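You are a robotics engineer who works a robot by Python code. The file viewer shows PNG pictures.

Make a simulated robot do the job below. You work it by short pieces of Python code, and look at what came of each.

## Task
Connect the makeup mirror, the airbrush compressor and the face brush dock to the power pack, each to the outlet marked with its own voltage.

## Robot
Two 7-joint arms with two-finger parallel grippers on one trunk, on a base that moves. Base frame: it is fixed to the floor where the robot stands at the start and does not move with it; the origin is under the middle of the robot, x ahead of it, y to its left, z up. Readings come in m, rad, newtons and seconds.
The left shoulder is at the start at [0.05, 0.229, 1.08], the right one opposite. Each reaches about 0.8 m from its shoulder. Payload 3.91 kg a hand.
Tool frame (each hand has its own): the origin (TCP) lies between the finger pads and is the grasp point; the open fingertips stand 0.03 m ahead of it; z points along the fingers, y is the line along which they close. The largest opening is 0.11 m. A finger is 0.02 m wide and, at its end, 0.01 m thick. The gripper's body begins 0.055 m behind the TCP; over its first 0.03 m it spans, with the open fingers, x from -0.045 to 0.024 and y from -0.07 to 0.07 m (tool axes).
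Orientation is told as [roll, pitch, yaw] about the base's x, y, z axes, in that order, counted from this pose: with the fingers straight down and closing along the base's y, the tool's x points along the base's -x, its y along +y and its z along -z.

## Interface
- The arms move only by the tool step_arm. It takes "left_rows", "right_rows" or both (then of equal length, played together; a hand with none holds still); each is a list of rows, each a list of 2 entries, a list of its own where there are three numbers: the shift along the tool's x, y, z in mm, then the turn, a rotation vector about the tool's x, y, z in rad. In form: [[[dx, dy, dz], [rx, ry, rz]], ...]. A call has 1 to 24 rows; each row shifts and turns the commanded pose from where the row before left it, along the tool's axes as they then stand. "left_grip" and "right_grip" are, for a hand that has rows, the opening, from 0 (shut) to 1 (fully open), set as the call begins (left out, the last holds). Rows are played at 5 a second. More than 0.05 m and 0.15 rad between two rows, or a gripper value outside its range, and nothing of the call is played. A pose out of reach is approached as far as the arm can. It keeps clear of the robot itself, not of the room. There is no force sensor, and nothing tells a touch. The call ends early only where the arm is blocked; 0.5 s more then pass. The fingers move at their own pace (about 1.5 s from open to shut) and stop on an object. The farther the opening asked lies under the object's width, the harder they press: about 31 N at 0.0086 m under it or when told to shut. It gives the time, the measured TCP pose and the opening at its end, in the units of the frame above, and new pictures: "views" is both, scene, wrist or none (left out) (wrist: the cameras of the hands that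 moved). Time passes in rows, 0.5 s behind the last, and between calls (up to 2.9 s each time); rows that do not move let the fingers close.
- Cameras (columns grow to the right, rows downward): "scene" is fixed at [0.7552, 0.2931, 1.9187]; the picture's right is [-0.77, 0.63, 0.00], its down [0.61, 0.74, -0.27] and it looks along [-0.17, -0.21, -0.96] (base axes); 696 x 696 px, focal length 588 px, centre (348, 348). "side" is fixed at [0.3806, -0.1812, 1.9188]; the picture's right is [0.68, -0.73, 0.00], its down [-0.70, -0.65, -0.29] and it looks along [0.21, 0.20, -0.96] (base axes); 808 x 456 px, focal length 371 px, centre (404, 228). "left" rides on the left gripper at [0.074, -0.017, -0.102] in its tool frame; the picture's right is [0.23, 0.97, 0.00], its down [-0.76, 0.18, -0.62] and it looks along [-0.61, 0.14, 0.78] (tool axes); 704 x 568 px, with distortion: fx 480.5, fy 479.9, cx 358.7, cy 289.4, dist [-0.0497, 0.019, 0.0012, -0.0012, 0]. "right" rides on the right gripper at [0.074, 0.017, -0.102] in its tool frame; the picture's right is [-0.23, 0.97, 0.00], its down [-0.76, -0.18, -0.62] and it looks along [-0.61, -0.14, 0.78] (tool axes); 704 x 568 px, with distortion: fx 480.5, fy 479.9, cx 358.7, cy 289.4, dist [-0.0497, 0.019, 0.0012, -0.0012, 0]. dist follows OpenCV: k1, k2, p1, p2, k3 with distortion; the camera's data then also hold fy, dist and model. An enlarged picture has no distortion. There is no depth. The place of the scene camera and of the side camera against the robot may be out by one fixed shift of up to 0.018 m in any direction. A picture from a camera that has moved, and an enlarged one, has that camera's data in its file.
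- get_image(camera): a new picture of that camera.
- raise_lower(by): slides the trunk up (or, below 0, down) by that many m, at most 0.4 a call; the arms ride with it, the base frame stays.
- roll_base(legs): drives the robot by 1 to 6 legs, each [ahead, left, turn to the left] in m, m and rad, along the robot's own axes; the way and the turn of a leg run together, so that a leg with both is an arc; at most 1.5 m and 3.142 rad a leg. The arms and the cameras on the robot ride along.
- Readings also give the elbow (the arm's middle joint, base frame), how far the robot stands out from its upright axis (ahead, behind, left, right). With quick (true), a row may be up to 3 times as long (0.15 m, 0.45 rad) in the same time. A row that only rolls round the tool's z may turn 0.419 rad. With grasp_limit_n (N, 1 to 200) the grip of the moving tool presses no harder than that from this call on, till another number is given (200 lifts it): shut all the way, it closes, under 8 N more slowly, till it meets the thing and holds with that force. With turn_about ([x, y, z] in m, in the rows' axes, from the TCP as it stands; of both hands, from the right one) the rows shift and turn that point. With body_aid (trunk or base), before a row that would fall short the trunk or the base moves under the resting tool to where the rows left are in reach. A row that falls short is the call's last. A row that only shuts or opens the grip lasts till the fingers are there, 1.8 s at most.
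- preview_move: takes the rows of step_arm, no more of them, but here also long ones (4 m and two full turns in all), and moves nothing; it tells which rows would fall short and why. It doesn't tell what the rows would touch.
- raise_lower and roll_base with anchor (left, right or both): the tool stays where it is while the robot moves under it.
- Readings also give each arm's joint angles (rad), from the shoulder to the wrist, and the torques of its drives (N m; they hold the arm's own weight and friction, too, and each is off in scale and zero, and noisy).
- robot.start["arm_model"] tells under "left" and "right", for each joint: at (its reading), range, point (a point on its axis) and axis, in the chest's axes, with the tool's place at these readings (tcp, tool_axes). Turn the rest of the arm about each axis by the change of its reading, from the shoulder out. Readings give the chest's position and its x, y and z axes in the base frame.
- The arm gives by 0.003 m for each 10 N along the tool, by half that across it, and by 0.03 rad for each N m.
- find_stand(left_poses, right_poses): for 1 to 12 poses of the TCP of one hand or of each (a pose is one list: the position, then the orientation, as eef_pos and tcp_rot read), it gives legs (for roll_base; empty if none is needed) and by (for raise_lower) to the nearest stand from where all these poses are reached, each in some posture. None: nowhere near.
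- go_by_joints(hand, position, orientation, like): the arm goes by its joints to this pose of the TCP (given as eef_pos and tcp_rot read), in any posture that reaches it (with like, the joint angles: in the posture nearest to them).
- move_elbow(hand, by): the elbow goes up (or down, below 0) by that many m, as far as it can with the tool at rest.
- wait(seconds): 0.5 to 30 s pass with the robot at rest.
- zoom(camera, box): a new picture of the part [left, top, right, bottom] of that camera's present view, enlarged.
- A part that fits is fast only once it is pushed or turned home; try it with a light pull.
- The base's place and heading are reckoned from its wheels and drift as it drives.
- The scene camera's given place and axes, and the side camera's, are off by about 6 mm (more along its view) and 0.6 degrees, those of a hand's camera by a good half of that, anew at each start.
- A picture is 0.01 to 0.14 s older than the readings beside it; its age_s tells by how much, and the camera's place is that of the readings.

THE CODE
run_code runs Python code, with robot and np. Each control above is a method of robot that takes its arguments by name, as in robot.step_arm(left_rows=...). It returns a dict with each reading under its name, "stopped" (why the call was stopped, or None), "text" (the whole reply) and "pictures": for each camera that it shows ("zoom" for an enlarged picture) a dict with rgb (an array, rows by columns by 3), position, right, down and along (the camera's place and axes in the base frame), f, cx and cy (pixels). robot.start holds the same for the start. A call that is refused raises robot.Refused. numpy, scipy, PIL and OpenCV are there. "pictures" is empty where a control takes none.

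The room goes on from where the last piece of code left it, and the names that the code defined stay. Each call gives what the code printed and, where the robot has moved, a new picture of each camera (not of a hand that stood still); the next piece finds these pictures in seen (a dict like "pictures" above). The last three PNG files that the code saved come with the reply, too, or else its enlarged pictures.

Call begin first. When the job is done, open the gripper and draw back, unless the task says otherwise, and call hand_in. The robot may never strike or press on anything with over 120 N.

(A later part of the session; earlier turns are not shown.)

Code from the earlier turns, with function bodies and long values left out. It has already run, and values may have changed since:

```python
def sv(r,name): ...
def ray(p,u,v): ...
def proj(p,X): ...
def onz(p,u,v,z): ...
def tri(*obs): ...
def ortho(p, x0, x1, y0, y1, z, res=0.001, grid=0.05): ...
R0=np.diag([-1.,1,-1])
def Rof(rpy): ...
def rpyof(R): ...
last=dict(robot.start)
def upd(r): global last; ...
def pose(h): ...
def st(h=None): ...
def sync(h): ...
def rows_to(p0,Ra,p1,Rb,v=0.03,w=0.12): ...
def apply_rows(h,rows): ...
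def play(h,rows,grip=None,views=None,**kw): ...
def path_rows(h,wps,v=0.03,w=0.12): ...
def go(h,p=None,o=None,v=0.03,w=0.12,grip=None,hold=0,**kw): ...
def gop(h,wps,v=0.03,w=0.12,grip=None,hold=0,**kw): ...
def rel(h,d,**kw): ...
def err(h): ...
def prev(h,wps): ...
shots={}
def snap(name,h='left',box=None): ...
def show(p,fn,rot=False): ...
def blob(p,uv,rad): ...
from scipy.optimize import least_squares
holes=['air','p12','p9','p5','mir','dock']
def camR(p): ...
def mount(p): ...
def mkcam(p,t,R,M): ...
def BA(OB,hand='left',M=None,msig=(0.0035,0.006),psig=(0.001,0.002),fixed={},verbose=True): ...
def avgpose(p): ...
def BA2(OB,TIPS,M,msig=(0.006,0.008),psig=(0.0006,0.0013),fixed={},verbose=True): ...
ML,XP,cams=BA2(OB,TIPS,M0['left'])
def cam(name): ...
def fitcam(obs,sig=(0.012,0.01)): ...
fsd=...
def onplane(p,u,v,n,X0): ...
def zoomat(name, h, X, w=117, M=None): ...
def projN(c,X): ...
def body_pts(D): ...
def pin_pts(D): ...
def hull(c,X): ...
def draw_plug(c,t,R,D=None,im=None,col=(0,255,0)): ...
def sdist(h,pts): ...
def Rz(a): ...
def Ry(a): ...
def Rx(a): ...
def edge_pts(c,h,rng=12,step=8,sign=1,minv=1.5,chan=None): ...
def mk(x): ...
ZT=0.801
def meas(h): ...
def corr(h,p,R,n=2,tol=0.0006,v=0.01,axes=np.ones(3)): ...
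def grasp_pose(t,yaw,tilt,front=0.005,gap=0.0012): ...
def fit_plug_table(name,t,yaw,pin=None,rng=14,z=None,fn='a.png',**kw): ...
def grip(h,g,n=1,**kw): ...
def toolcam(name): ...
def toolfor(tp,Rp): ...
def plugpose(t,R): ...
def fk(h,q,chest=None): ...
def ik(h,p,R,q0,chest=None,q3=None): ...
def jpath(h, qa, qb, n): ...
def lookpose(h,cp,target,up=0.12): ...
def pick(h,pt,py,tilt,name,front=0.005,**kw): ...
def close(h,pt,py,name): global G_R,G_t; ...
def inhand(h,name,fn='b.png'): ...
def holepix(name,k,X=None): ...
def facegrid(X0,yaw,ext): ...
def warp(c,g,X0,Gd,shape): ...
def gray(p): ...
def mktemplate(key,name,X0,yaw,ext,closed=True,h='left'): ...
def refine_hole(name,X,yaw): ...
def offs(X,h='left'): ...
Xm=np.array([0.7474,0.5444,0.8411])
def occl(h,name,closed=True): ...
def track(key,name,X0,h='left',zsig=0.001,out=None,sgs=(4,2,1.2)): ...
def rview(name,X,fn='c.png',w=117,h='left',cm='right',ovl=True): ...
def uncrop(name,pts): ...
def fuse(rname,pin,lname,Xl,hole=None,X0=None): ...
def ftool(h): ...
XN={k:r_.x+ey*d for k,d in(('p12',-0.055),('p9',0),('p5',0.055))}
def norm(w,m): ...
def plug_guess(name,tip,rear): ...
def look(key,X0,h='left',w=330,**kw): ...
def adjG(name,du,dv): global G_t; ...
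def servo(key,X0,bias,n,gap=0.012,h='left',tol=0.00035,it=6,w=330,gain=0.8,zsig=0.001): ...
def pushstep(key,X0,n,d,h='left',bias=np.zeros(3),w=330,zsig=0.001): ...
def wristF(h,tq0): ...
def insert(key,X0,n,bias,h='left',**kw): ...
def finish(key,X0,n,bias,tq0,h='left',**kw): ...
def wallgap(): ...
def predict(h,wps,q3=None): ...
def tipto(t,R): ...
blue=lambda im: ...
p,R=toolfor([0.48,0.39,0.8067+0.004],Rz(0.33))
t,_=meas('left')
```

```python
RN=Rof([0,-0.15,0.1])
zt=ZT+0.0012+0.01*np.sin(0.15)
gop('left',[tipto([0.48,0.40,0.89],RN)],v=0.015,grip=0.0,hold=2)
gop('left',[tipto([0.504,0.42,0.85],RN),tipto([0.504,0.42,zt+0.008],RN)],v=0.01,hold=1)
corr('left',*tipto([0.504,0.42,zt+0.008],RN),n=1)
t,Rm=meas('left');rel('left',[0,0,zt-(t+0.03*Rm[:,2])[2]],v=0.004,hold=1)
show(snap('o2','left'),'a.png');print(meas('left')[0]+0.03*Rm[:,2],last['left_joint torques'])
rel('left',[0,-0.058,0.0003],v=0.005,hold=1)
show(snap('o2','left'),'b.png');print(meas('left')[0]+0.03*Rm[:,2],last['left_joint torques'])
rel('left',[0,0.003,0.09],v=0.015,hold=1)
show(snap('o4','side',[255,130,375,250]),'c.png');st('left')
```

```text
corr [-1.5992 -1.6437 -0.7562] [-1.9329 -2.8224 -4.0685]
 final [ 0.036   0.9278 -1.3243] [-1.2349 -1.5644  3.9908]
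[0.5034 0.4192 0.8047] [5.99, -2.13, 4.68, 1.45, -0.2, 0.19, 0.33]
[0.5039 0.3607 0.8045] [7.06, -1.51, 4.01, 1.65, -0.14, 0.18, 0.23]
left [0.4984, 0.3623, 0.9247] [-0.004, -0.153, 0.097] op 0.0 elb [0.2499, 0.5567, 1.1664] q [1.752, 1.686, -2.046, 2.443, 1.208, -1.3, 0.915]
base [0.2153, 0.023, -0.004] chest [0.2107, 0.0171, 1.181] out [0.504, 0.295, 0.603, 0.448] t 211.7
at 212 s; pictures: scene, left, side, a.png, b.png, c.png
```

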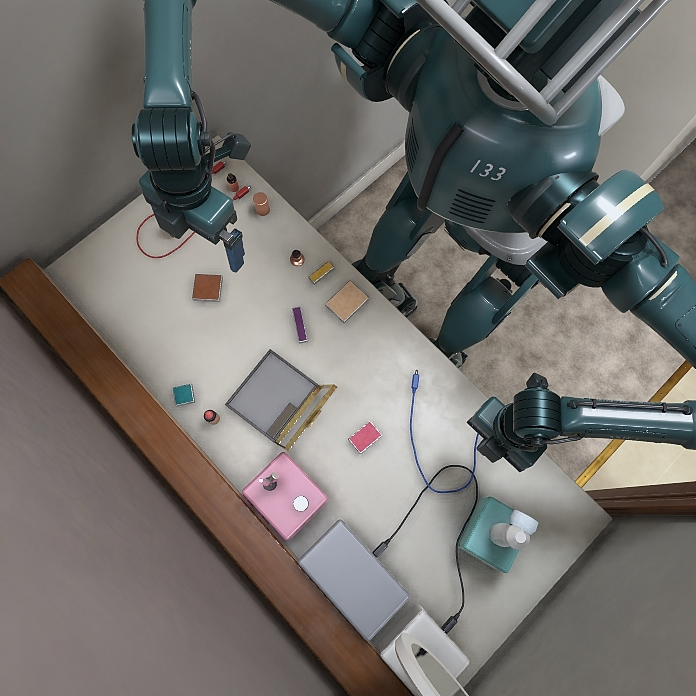

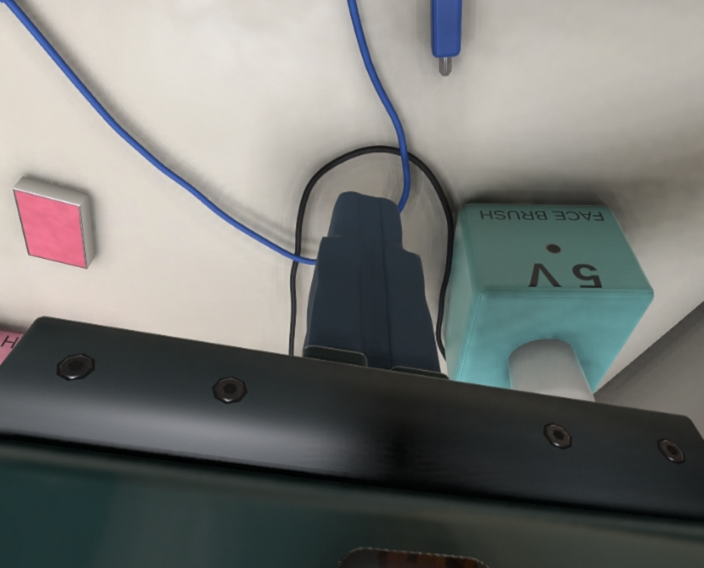

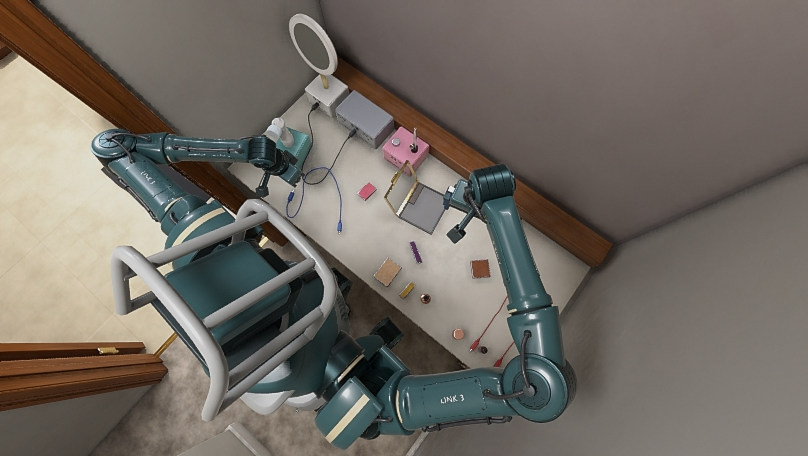

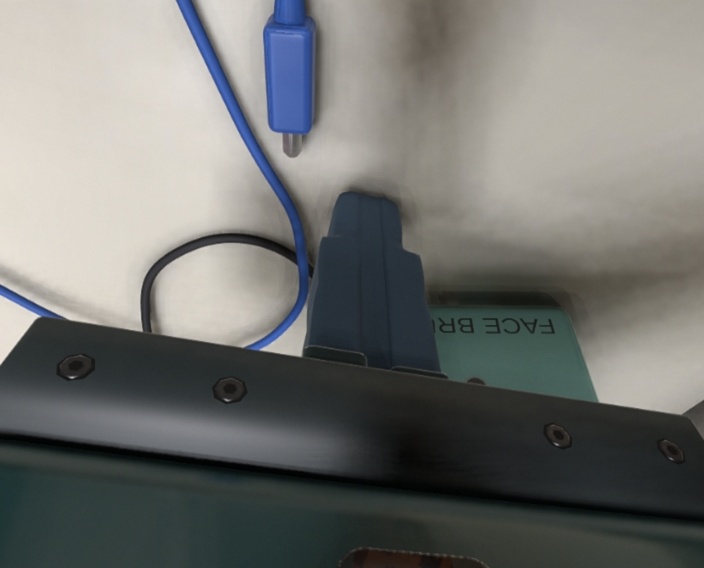

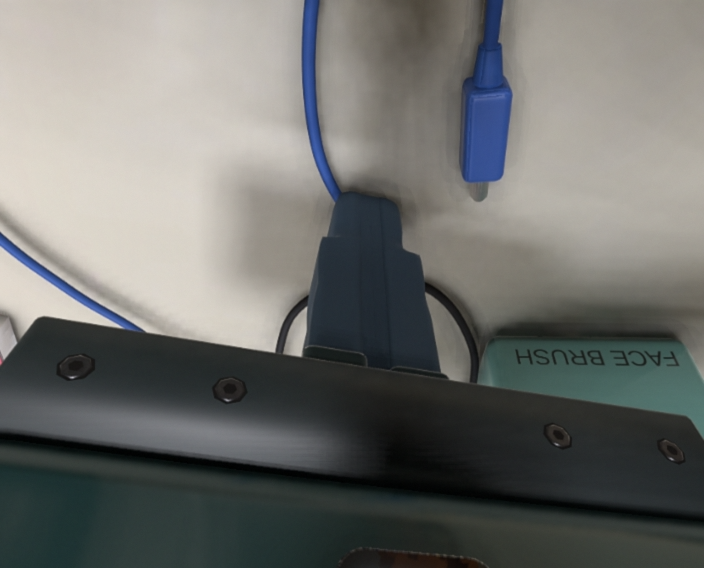

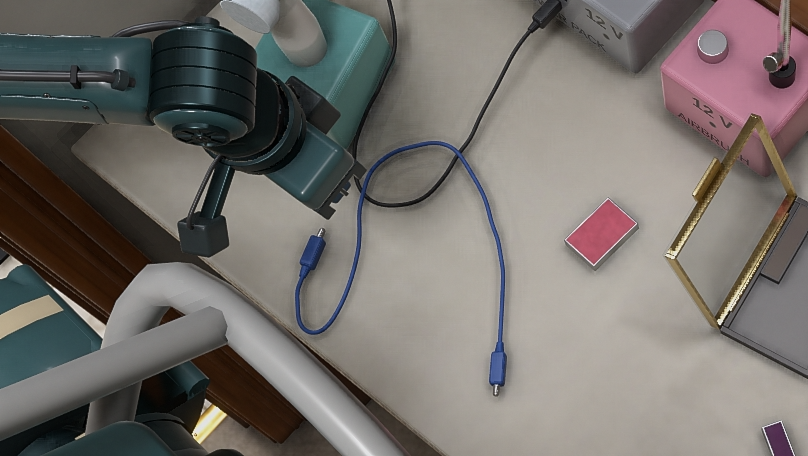

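```python
c=cam('_m') ; snap('d0');Xd=onz(cam('d0'),553,248,0.8413);print(Xd)
zoomat('d1','left',Xd,w=220);show(shots['d1'],'a.png')
r=upd(robot.move_elbow(hand='left',by=0.08));print(wallgap(),last['left_elbow'])
go('left',[0.52,0.32,1.0],[0,0.0,0.8],v=0.015,hold=1);print(wallgap(),last['left_elbow'],last['left_joint torques'])
zoomat('d2','left',Xd,w=160);show(shots['d2'],'b.png')
print(holepix('d1',None,Xd),holepix('d2',None,Xd))
```

```text
[0.5277 0.4684 0.8413]
(0.01200000000000001, 0.08900000000000002) [0.2818, 0.5487, 1.2488]
(0.02200000000000002, 0.09000000000000002) [0.3333, 0.5381, 1.1026] [9.23, 5.41, 4.82, 0.1, -0.17, 0.15, 0.25]
(array([349.4512, 287.2247]), array([350.5452, 289.0905])) (array([352.9922, 287.253 ]), array([356.7471, 291.3764]))
at 216 s; pictures: scene, left, side, a.png, b.png
```

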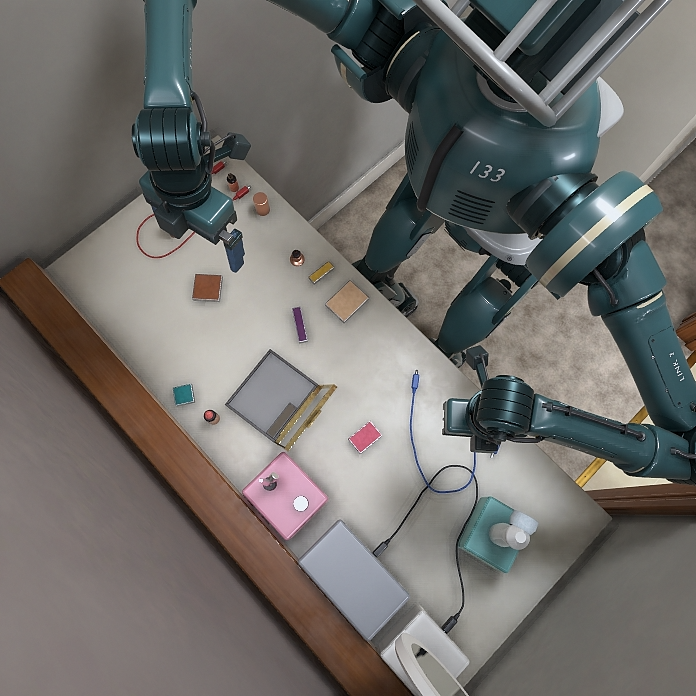

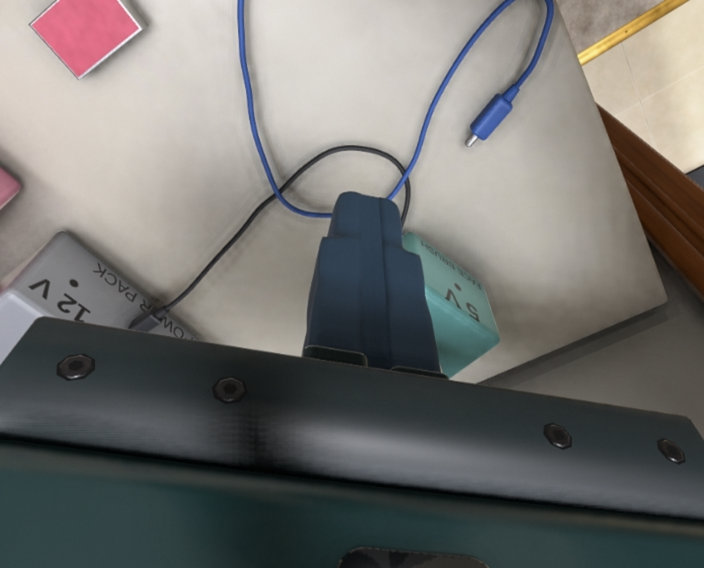

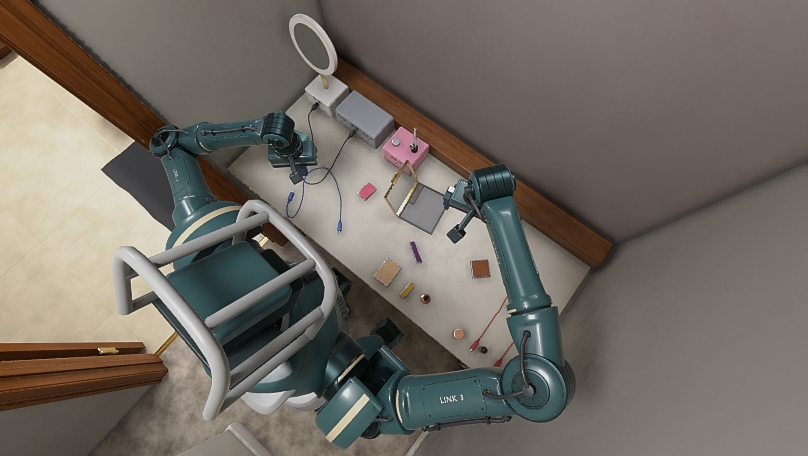

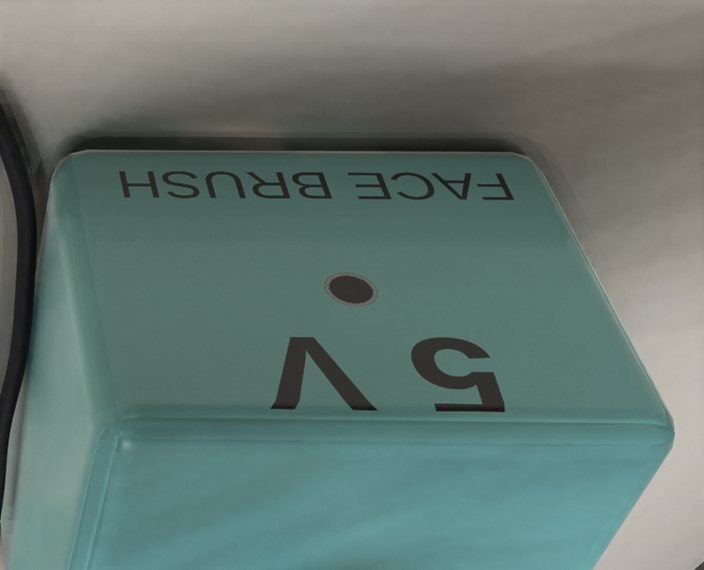

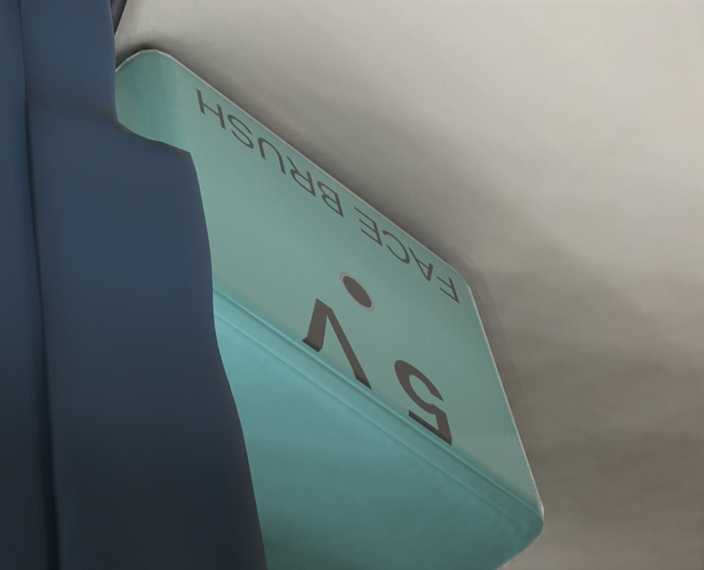

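```python
st('left');print(err('left'),last['chest axes'])
go('left',[0.49,0.345,0.96],[0,-0.08,0.5],v=0.01,hold=1);print(wallgap(),last['left_elbow'],last['left_joint torques']);st('left')
show(snap('o4','side',[100,80,300,280]),'c.png')
show(snap('o5','scene',[540,380,696,560]),'b.png')
```

```text
left [0.5199, 0.3201, 1.0029] [0.001, 0.002, 0.807] op 0.0 elb [0.3333, 0.5381, 1.1026] q [0.569, 1.253, -0.403, 2.358, 1.511, -1.892, 1.742]
base [0.2153, 0.023, -0.004] chest [0.2106, 0.018, 1.1779] out [0.504, 0.295, 0.592, 0.448] t 216.3
(array([-0.1,  0.1,  2.9]), array([-0.0007,  0.0021,  0.007 ])) [[1.0, -0.0067, 0.0], [0.0067, 1.0, 0.0], [0.0, 0.0, 1.0]]
(0.010000000000000009, 0.08900000000000002) [0.2752, 0.5571, 1.2088] [6.92, 6.43, 4.63, 0.24, -0.27, -0.02, 0.38]
left [0.492, 0.3485, 0.9612] [0.001, -0.081, 0.499] op 0.0 elb [0.2752, 0.5571, 1.2088] q [0.283, 1.672, -0.463, 2.478, 1.407, -1.37, 1.4]
base [0.2153, 0.023, -0.004] chest [0.2112, 0.0173, 1.1798] out [0.504, 0.295, 0.604, 0.449] t 217.9
at 218 s; pictures: scene, left, side, c.png, b.png
```

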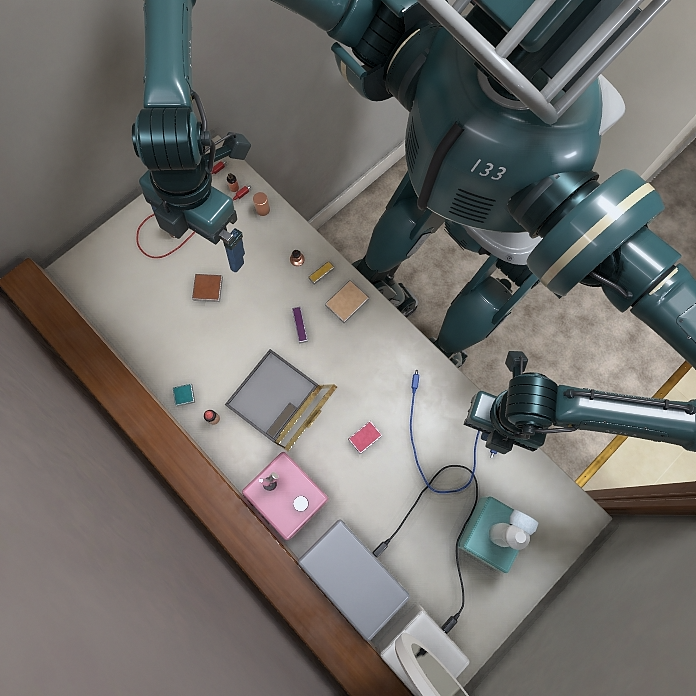

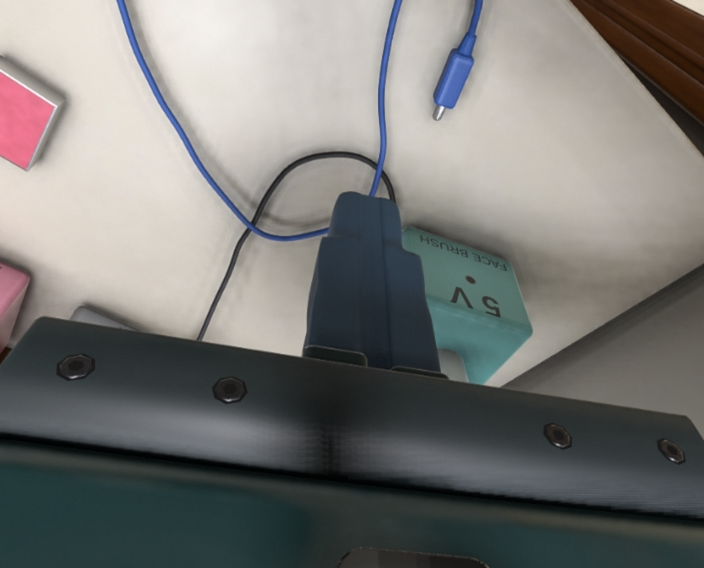

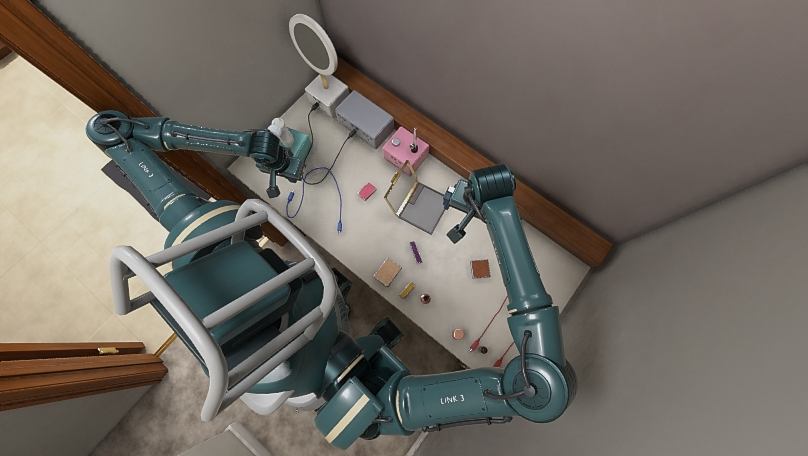

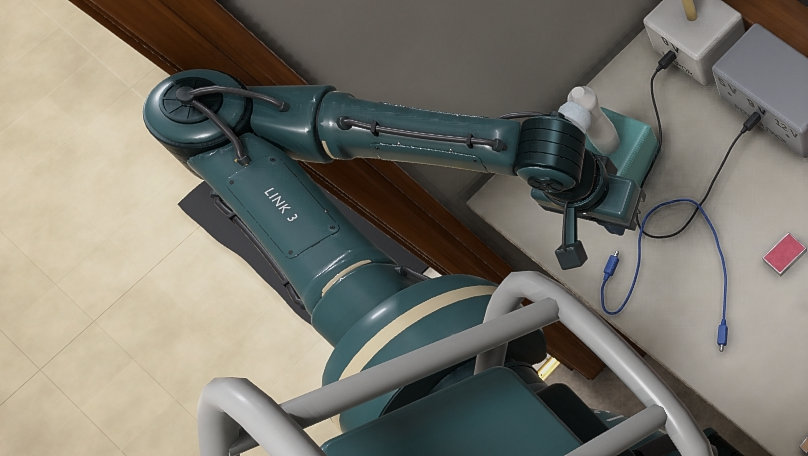

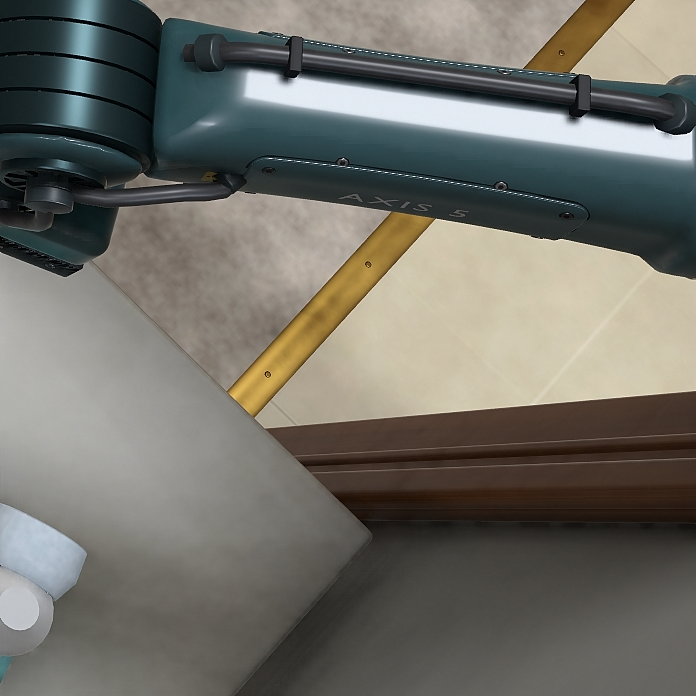

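```python
go('left',[0.50,0.30,1.0],[0,-0.05,0.5],v=0.015);print(wallgap(),last['left_elbow'],last['left_joint angles'])
go('left',[0.54,0.20,1.04],[0,-0.05,0.5],v=0.015);print(wallgap(),last['left_elbow'],last['left_joint angles'])
r=upd(robot.move_elbow(hand='left',by=0.2));print(wallgap(),last['left_elbow'],last['left_joint angles'])
Xd,res=tri((cam('d1'),*holepix('d1',None,Xd)[1]),(cam('d2'),*holepix('d2',None,Xd)[1]));print(Xd,res)
c=cam('d1');a=onz(c,120,171,Xd[2]-0.0315);b=onz(c,509,173,Xd[2]-0.0315);print(a,b,np.arctan2(-(b-a)[0],(b-a)[1]))
```

```text
(0.025000000000000022, 0.09000000000000002) [0.3354, 0.5357, 1.0951] [0.548, 1.234, -0.414, 2.478, 1.459, -1.895, 1.545]
(0.08899999999999997, 0.08900000000000002) [0.4704, 0.4728, 1.1378] [1.318, 0.881, -1.096, 2.316, 1.592, -1.904, 1.899]
(0.10499999999999998, 0.08900000000000002) [0.4279, 0.4553, 1.3397] [2.402, 0.789, -2.285, 2.316, 1.906, -1.185, 1.772]
[0.5272 0.4682 0.8425] [0.0003, 0.0003]
[0.539  0.4392 0.811 ] [0.5171 0.5011 0.811 ] 0.3413516937444074
at 223 s; pictures: scene, left, side
```

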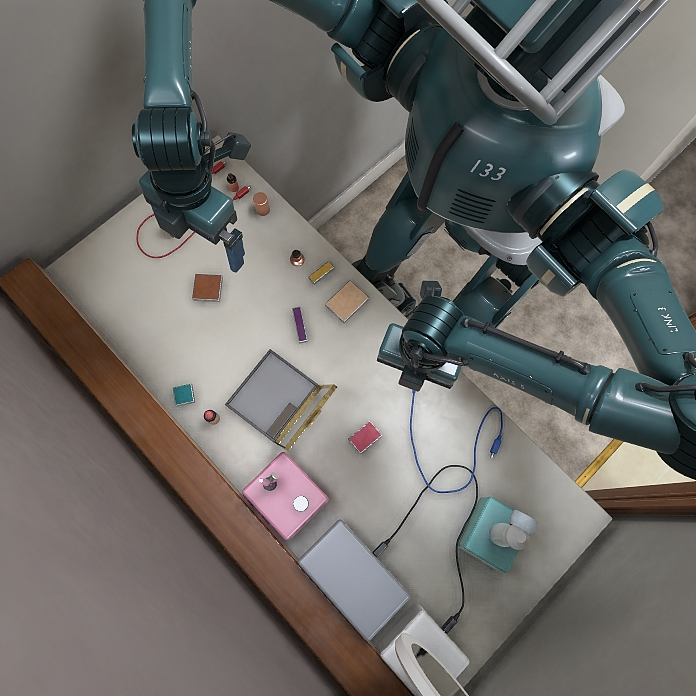

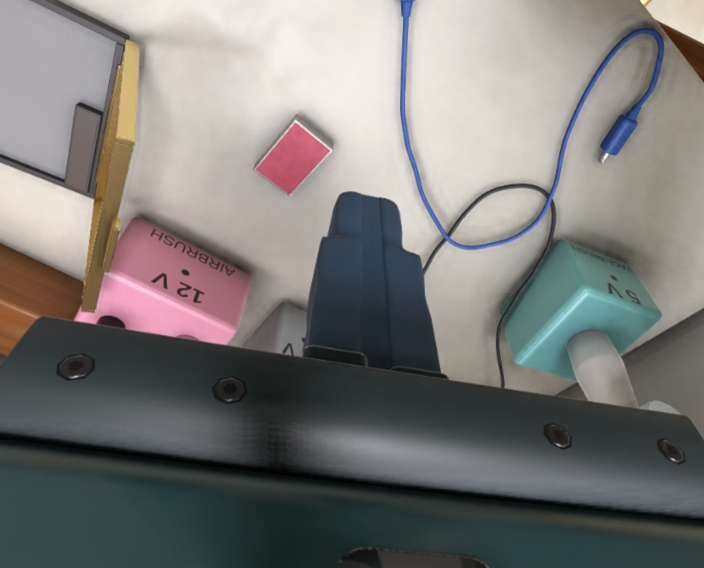

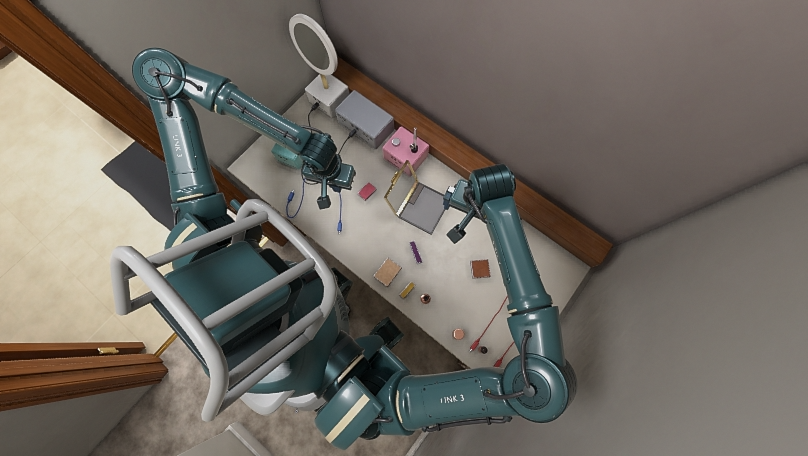

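```python
Xd=np.array([0.5275,0.4683,0.8416]);DY=0.338;nD=Rz(DY)@[1,0,0];eD=Rz(DY)@[0,1,0]
T=mktemplate('dock','d1',refine_hole('d1',Xd,DY),DY,(-0.038,0.038,-0.034,0.026),closed=False);show((255-np.clip(T*400,0,255)).astype(np.uint8),'a.png')
RB=Rz(DY)@Ry(0.25)@Rz(np.pi/2)@R0
brace=tipto(Xd+nD*0.111+[0,0,-0.005],RB);wait_=tipto(Xd+nD*0.125+[0,0,0.1],RB)
pk=grasp_pose([0.474,0.388,0.8067],0.1,0.25,front=0.006)
Gt_,GR_=pk[1].T@(np.array([0.474,0.388,0.8067])-pk[0]),pk[1].T@Rz(0.1)
def tf(tp,Rp): R=Rp@GR_.T;return np.array(tp)-R@Gt_,R
ins=tf(Xd,Rz(DY)@Rx(0.6))
ql=np.array([1.6,1,-2,1.1,1.9,-1.4,1.8]);qr=np.array([1.4,0.2,-1.6,1.2,-1.7,1.0,-2.0])
for bx,by,th,cz in((0.21,0.055,0.2,1.18),(0.21,0.055,0.2,1.13),(0.20,0.07,0.3,1.14),(0.21,0.04,0.3,1.14)):
    ch=(np.array([bx,by,cz]),Rz(th));print(bx,by,th,cz)
    for nm,h,(p,R),q0,q3 in(('brace','left',brace,ql,-2.0),('wait','left',wait_,ql,-2.0),('pick','right',pk,qr,-1.7),('ins','right',ins,qr,-1.7)):
        q,e,el=ik(h,p,R,q0,ch,q3);print('   ',nm,q.round(2),'%.3f'%e,el.round(3),(p-0.19*R[:,2]).round(3))
```

```text
0.21 0.055 0.2 1.18
    brace [ 1.54  0.76 -2.    1.1   1.87 -1.39  1.98] 0.000 [0.406 0.533 1.165] [0.684 0.523 1.05 ]
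    wait [ 1.75  0.77 -2.    1.11  1.93 -1.59  1.99] 0.000 [0.402 0.534 1.213] [0.697 0.528 1.155]
    pick [ 1.02 -0.69 -1.7   0.84 -2.29  1.5  -1.43] 0.000 [0.45  0.087 1.058] [0.404 0.381 1.018]
    ins [ 1.16 -0.44 -1.7   1.   -2.09  0.79 -1.63] 0.000 [0.518 0.037 1.068] [0.501 0.333 1.016]
0.21 0.055 0.2 1.13
    brace [ 1.65  0.8  -2.    1.17  1.89 -1.48  2.01] 0.000 [0.397 0.54  1.14 ] [0.684 0.523 1.05 ]
    wait [ 1.84  0.77 -2.    1.11  1.95 -1.68  1.99] 0.000 [0.398 0.533 1.185] [0.697 0.528 1.155]
    pick [ 1.21 -0.68 -1.7   0.95 -2.1   1.54 -1.37] 0.000 [0.471 0.089 1.047] [0.404 0.381 1.018]
    ins [ 1.31 -0.43 -1.7   1.09 -1.99  0.83 -1.56] 0.000 [0.534 0.037 1.057] [0.501 0.333 1.016]
0.2 0.07 0.3 1.14
    brace [ 1.6   0.56 -2.    0.98  1.93 -1.48  1.97] 0.000 [0.397 0.526 1.14 ] [0.684 0.523 1.05 ]
    wait [ 1.78  0.53 -2.    0.93  2.   -1.66  1.94] 0.000 [0.398 0.519 1.19 ] [0.697 0.528 1.155]
    pick [ 1.23 -0.5  -1.7   1.13 -2.09  1.55 -1.26] 0.000 [0.501 0.098 1.05 ] [0.404 0.381 1.018]
    ins [ 1.31 -0.25 -1.7   1.26 -2.07  0.84 -1.44] 0.000 [0.56  0.041 1.061] [0.501 0.333 1.016]
0.21 0.04 0.3 1.14
    brace [ 1.6   0.6  -2.    0.95  1.92 -1.49  1.9 ] 0.000 [0.397 0.505 1.139] [0.684 0.523 1.05 ]
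    wait [ 1.78  0.57 -2.    0.9   1.98 -1.68  1.87] 0.000 [0.399 0.498 1.188] [0.697 0.528 1.155]
    pick [ 1.21 -0.63 -1.7   0.92 -2.1   1.52 -1.33] 0.000 [0.479 0.092 1.054] [0.404 0.381 1.018]
    ins [ 1.3  -0.36 -1.7   1.1  -2.03  0.83 -1.5 ] 0.000 [0.547 0.039 1.062] [0.501 0.333 1.016]
at 223 s; pictures: a.png
```

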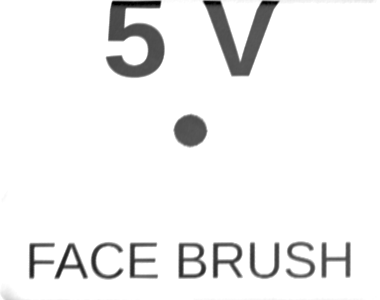

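```python
pk=grasp_pose([0.474,0.388,0.8067],0.1,0.15,front=0.006)
Gt_,GR_=pk[1].T@(np.array([0.474,0.388,0.8067])-pk[0]),pk[1].T@Rz(0.1)
ins=tf(Xd,Rz(DY)@Rx(0.6))
for bx,by,th,cz in((0.21,0.07,0.4,1.15),(0.22,0.08,0.5,1.15),(0.21,0.09,0.45,1.15),(0.22,0.06,0.5,1.15),(0.21,0.10,0.5,1.15)):
    ch=(np.array([bx,by,cz]),Rz(th));print(bx,by,th,cz)
    for nm,h,(p,R),q0,q3 in(('brace','left',brace,ql,-2.0),('pick','right',pk,qr,-1.6),('ins','right',ins,qr,-1.6)):
        q,e,el=ik(h,p,R,q0,ch,q3);print('   ',nm,q.round(2),'%.3f'%e,el.round(3),(p-0.19*R[:,2]).round(3))
L_=lambda pr:[float(a) for a in list(pr[0])+list(rpyof(pr[1]))]
print(robot.find_stand(left_poses=[L_(brace),L_(wait_)],right_poses=[L_(pk),L_(ins)])['text'])
```

```text
0.21 0.07 0.4 1.15
    brace [ 1.57  0.39 -2.    0.86  1.95 -1.48  1.91] 0.000 [0.397 0.509 1.14 ] [0.684 0.523 1.05 ]
    pick [ 1.15 -0.38 -1.6   1.2  -2.12  1.59 -1.26] 0.000 [0.529 0.101 1.036] [0.425 0.383 1.021]
    ins [ 1.23 -0.13 -1.6   1.3  -2.05  0.9  -1.52] 0.000 [0.586 0.045 1.047] [0.522 0.338 1.019]
0.22 0.08 0.5 1.15
    brace [ 1.55  0.23 -2.    0.76  1.96 -1.5   1.88] 0.000 [0.396 0.499 1.135] [0.684 0.523 1.05 ]
    pick [ 1.16 -0.25 -1.6   1.36 -2.11  1.62 -1.13] 0.000 [0.565 0.117 1.032] [0.425 0.383 1.021]
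    ins [ 1.23  0.02 -1.6   1.48 -2.15  0.93 -1.37] 0.000 [0.623 0.056 1.045] [0.522 0.338 1.019]
0.21 0.09 0.45 1.15
    brace [ 1.56  0.29 -2.    0.82  1.96 -1.49  1.92] 0.000 [0.396 0.514 1.138] [0.684 0.523 1.05 ]
    pick [ 1.16 -0.26 -1.6   1.36 -2.12  1.62 -1.17] 0.000 [0.554 0.112 1.031] [0.425 0.383 1.021]
    ins [ 1.23 -0.   -1.6   1.46 -2.11  0.92 -1.43] 0.000 [0.608 0.051 1.045] [0.522 0.338 1.019]
0.22 0.06 0.5 1.15
    brace [ 1.54  0.23 -2.    0.67  1.96 -1.52  1.8 ] 0.000 [0.398 0.477 1.131] [0.684 0.523 1.05 ]
    pick [ 1.17 -0.31 -1.6   1.24 -2.1   1.6  -1.17] 0.000 [0.552 0.111 1.038] [0.425 0.383 1.021]
    ins [ 1.23 -0.05 -1.6   1.38 -2.11  0.91 -1.41] 0.000 [0.613 0.053 1.047] [0.522 0.338 1.019]
0.21 0.1 0.5 1.15
    brace [ 1.55  0.18 -2.    0.74  1.97 -1.5   1.9 ] 0.000 [0.395 0.507 1.134] [0.684 0.523 1.05 ]
    pick [ 1.16 -0.17 -1.6   1.46 -2.11  1.64 -1.11] 0.000 [0.571 0.12  1.03 ] [0.425 0.383 1.021]
    ins [ 1.23  0.09 -1.6   1.55 -2.15  0.93 -1.37] 0.000 [0.624 0.056 1.044] [0.522 0.338 1.019]
legs: [[0.0, 0.225, 0.0]]
by: 0.0
at 223 s; pictures: scene, side
```

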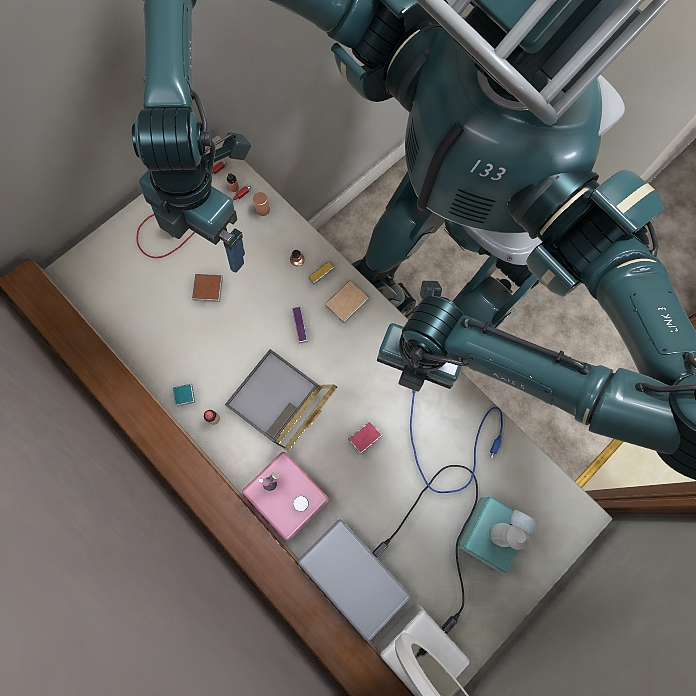

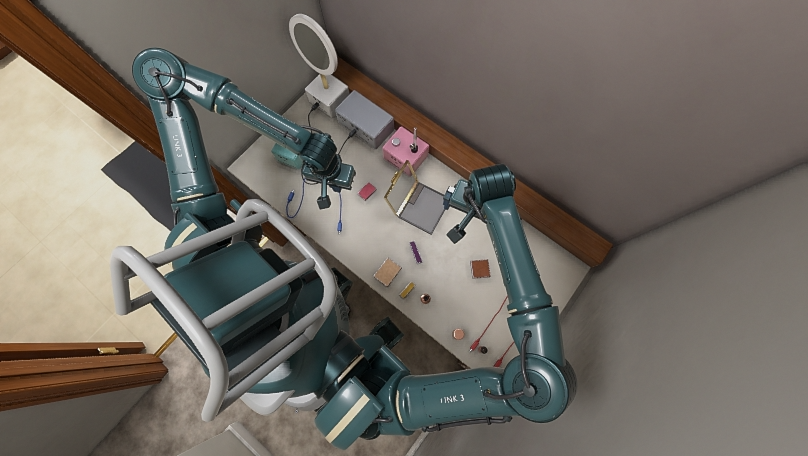

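```python
gop('left',[([0.60,0.27,1.08],[0,0,1.0]),tipto([0.655,0.42,1.01],RB),tipto([0.65,0.49,0.97],RB)],v=0.025,hold=1);print(wallgap(),last['left_elbow'])
for i in range(3):
    r=upd(robot.roll_base(legs=[[0.002 if i==0 else 0.004,0.023,0.15]],anchor='left'));print(last['robot x, y, heading'],last['chest position'],last['left_elbow'],last['left_eef_pos'],last['right_eef_pos'])
    if r['stopped']: break
sync('left');sync('right');st()
```

```text
(0.049000000000000044, 0.09000000000000002) [0.4051, 0.5185, 1.2291]
[0.2116, 0.043, 0.136] [0.2111, 0.0409, 1.1798] [0.4094, 0.5206, 1.2349] [0.6593, 0.4933, 1.0012] [0.6867, -0.027, 1.169]
[0.2072, 0.0628, 0.283] [0.2095, 0.0644, 1.1778] [0.412, 0.5126, 1.23] [0.6614, 0.4893, 1.0009] [0.6911, 0.0639, 1.1691]
[0.206, 0.0846, 0.422] [0.2044, 0.0862, 1.1783] [0.4122, 0.4848, 1.2151] [0.6664, 0.4844, 1.0025] [0.6829, 0.154, 1.1701]
left [0.6664, 0.4844, 1.0025] [0.255, -0.005, 1.901] op 0.0 elb [0.4122, 0.4848, 1.2151] q [1.712, 0.223, -1.95, 0.717, 2.007, -1.693, 1.923]
right [0.6829, 0.154, 1.1701] [0.0, -0.102, 0.733] op 0.11 elb [0.5935, -0.1473, 1.3558] q [2.307, 0.557, -1.99, 1.658, -1.028, 1.463, -2.485]
base [0.206, 0.0846, 0.422] chest [0.2044, 0.0862, 1.1783] out [0.685, 0.295, 0.35, 0.448] t 233.3
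at 233 s; pictures: scene, right, left, side
```

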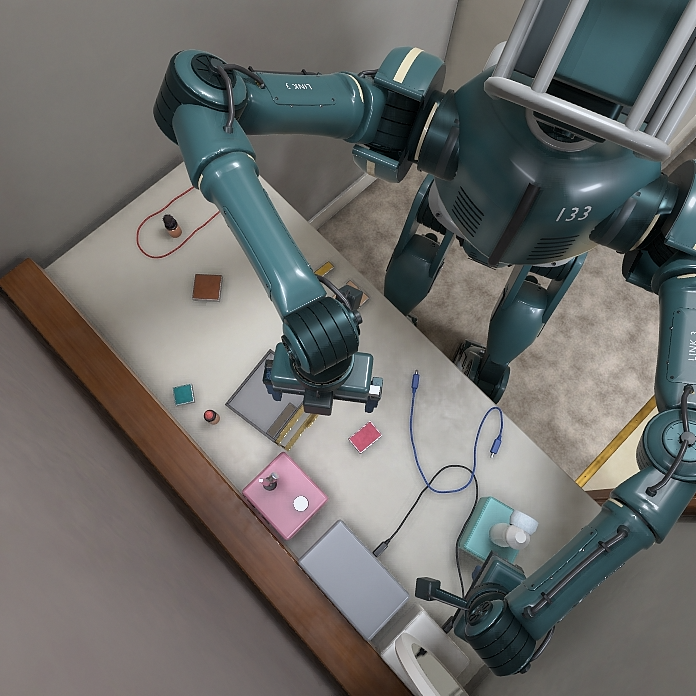

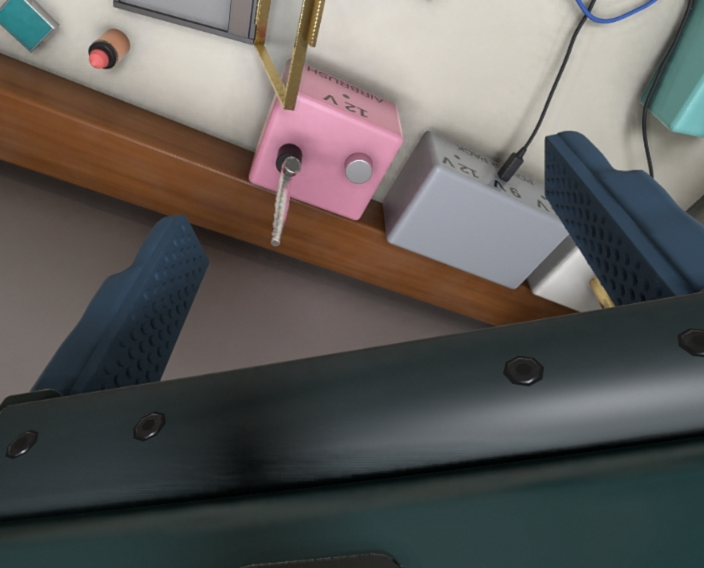

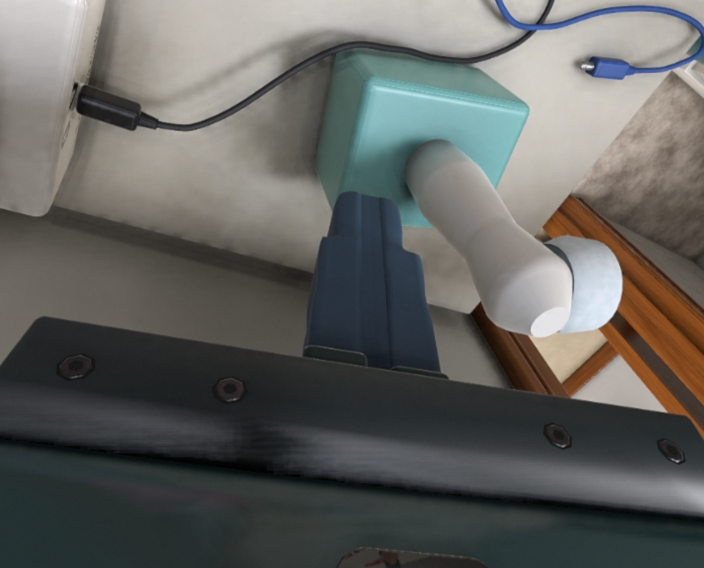

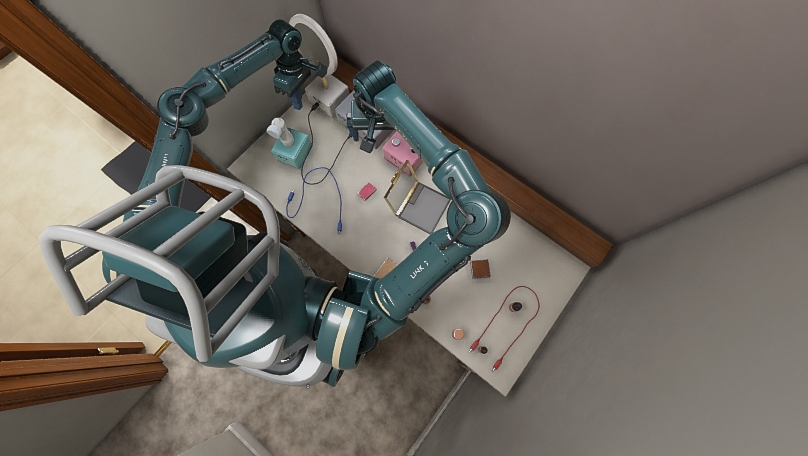

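```python
snap('q0','right');c=cam('q0')
for k,uv in(('air',(346,96)),('p12',(457,157)),('knob',(357,169))): print(k,onz(c,*uv,XP[k][2])-XP[k])
predict('right',[([0.56,0.24,1.08],[0,-0.15,0.45]),([0.47,0.35,1.0],[0,-0.2,0.2]),(pk[0]+[0,0,0.02],pk[1]),pk,ins],q3=-1.8)
prev('right',[([0.56,0.24,1.08],[0,-0.15,0.45]),([0.47,0.35,1.0],[0,-0.2,0.2]),(pk[0]+[0,0,0.02],pk[1]),pk,ins])
go('right',[0.56,0.24,1.08],[0,-0.15,0.45],v=0.025,hold=1);st('right');snap('q1','right')
```

```text
air [ 0.0014 -0.0092  0.    ]
p12 [ 0.0038 -0.0088  0.    ]
knob [ 0.001  -0.0121  0.    ]
[0.56 0.24 1.08] q [ 2.07  0.29 -1.8   1.89 -1.28  1.35 -1.65] err 0.000 elbow [ 0.617 -0.057  1.32 ] wrist [0.534 0.228 1.268]
[0.47 0.35 1.  ] q [ 1.88 -0.2  -1.8   1.6  -1.45  1.36 -1.15] err 0.000 elbow [0.574 0.089 1.265] wrist [0.433 0.343 1.186]
[0.454 0.386 0.853] q [ 1.33 -0.32 -1.8   1.3  -1.89  1.43 -1.14] err 0.000 elbow [0.552 0.118 1.106] wrist [0.425 0.383 1.041]
[0.454 0.386 0.833] q [ 1.27 -0.32 -1.8   1.26 -1.95  1.42 -1.16] err 0.000 elbow [0.546 0.116 1.088] wrist [0.425 0.383 1.021]
[0.513 0.447 0.864] q [ 1.32 -0.07 -1.8   1.36 -2.    0.73 -1.41] err 0.000 elbow [0.598 0.058 1.098] wrist [0.522 0.338 1.019]
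every row is in reach
right [0.5616, 0.2399, 1.0808] [0.001, -0.146, 0.45] op 0.11 elb [0.5799, -0.0513, 1.3709] q [2.288, 0.225, -2.018, 1.885, -1.091, 1.15, -1.738]
base [0.206, 0.0846, 0.422] chest [0.2044, 0.0862, 1.1786] out [0.684, 0.295, 0.35, 0.341] t 235.2
at 235 s; pictures: scene, right, side
```

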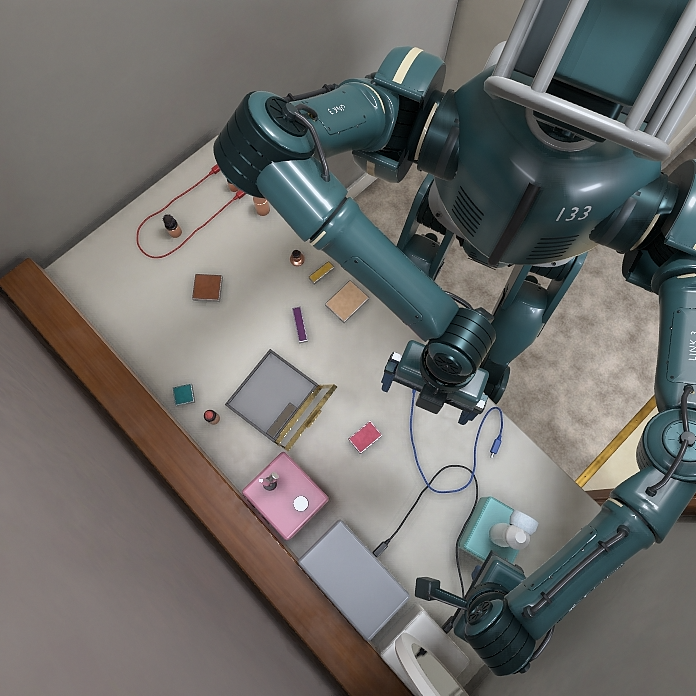

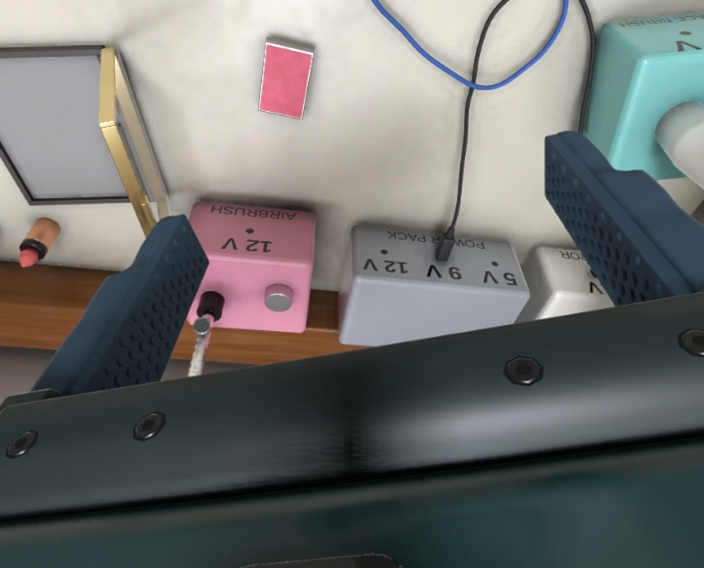

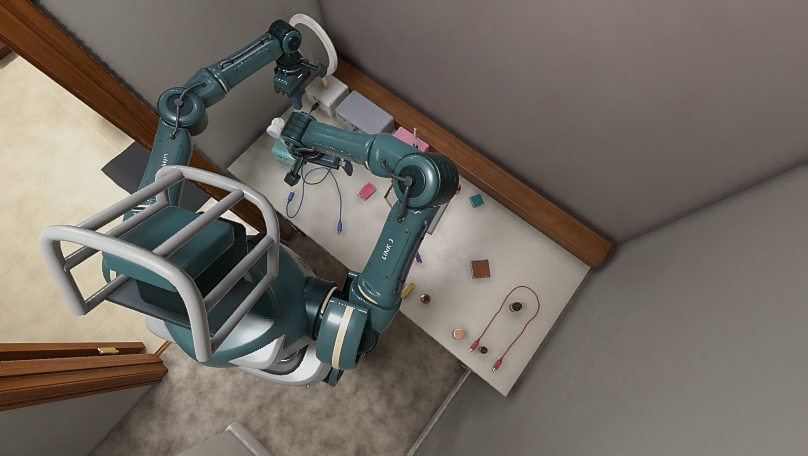

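```python
X0W=dict(air=XP['air']+[0.0003,-0.0005,0],p12=XN['p12']+[-0.0003,-0.0004,-0.0004],p9=XN['p9']+[-0.0003,-0.0004,-0.0004],p5=XN['p5']+[-0.0003,-0.0004,-0.0004],dock=Xd.copy(),mir=Xm.copy())
DR=np.zeros(3)
def Wd(X,D=None):
    D=DR if D is None else D
    return Rz(D[2])@(np.array(X,float)-[0.6,0.3,0])+[0.6+D[0],0.3+D[1],0]
def fitdrift(obs):
    global DR
    o=[]
    for nm,k,uv in obs:
        b=blob(shots[nm],uv,3.5) if k in holes else None
        o.append((cam(nm),X0W[k],b[0] if b is not None and np.hypot(*(b[0]-uv))<2.5 else np.array(uv)))
    r=least_squares(lambda D:np.concatenate([proj(c,Wd(X,D))-uv for c,X,uv in o]),DR,x_scale=[.001,.001,.003]);DR=r.x;print('drift',DR,r.fun.round(1))
fitdrift([('q1','air',(250,231)),('q1','p12',(385,251)),('q1','p5',(495,263)),('q1','dock',(687,33))])
XD=Wd(Xd);DYn=DY+DR[2];nD=Rz(DYn)@[1,0,0];eD=Rz(DYn)@[0,1,0];print(XD,DYn)
go('right',[0.48,0.345,0.98],[0,-0.2,0.2],v=0.02,hold=1);st('right')
zoomat('d3','right',XD,w=220);show(shots['d3'],'a.png');print(holepix('d3',None,XD))
```

```text
drift [ 0.0027 -0.0047 -0.0206] [ 0.  -0.1 -0.2  0.4 -0.3  0.7  0.3 -0.4]
[0.5337 0.4651 0.8416] 0.3173717073301158
right [0.48, 0.3431, 0.979] [-0.001, -0.196, 0.196] op 0.11 elb [0.5345, 0.1006, 1.3213] q [2.117, -0.278, -2.058, 1.623, -1.19, 1.042, -1.218]
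base [0.206, 0.0846, 0.422] chest [0.2042, 0.0864, 1.1778] out [0.684, 0.295, 0.35, 0.295] t 237.5
(array([348.2282, 289.6648]), None)
at 238 s; pictures: scene, right, side, a.png
```

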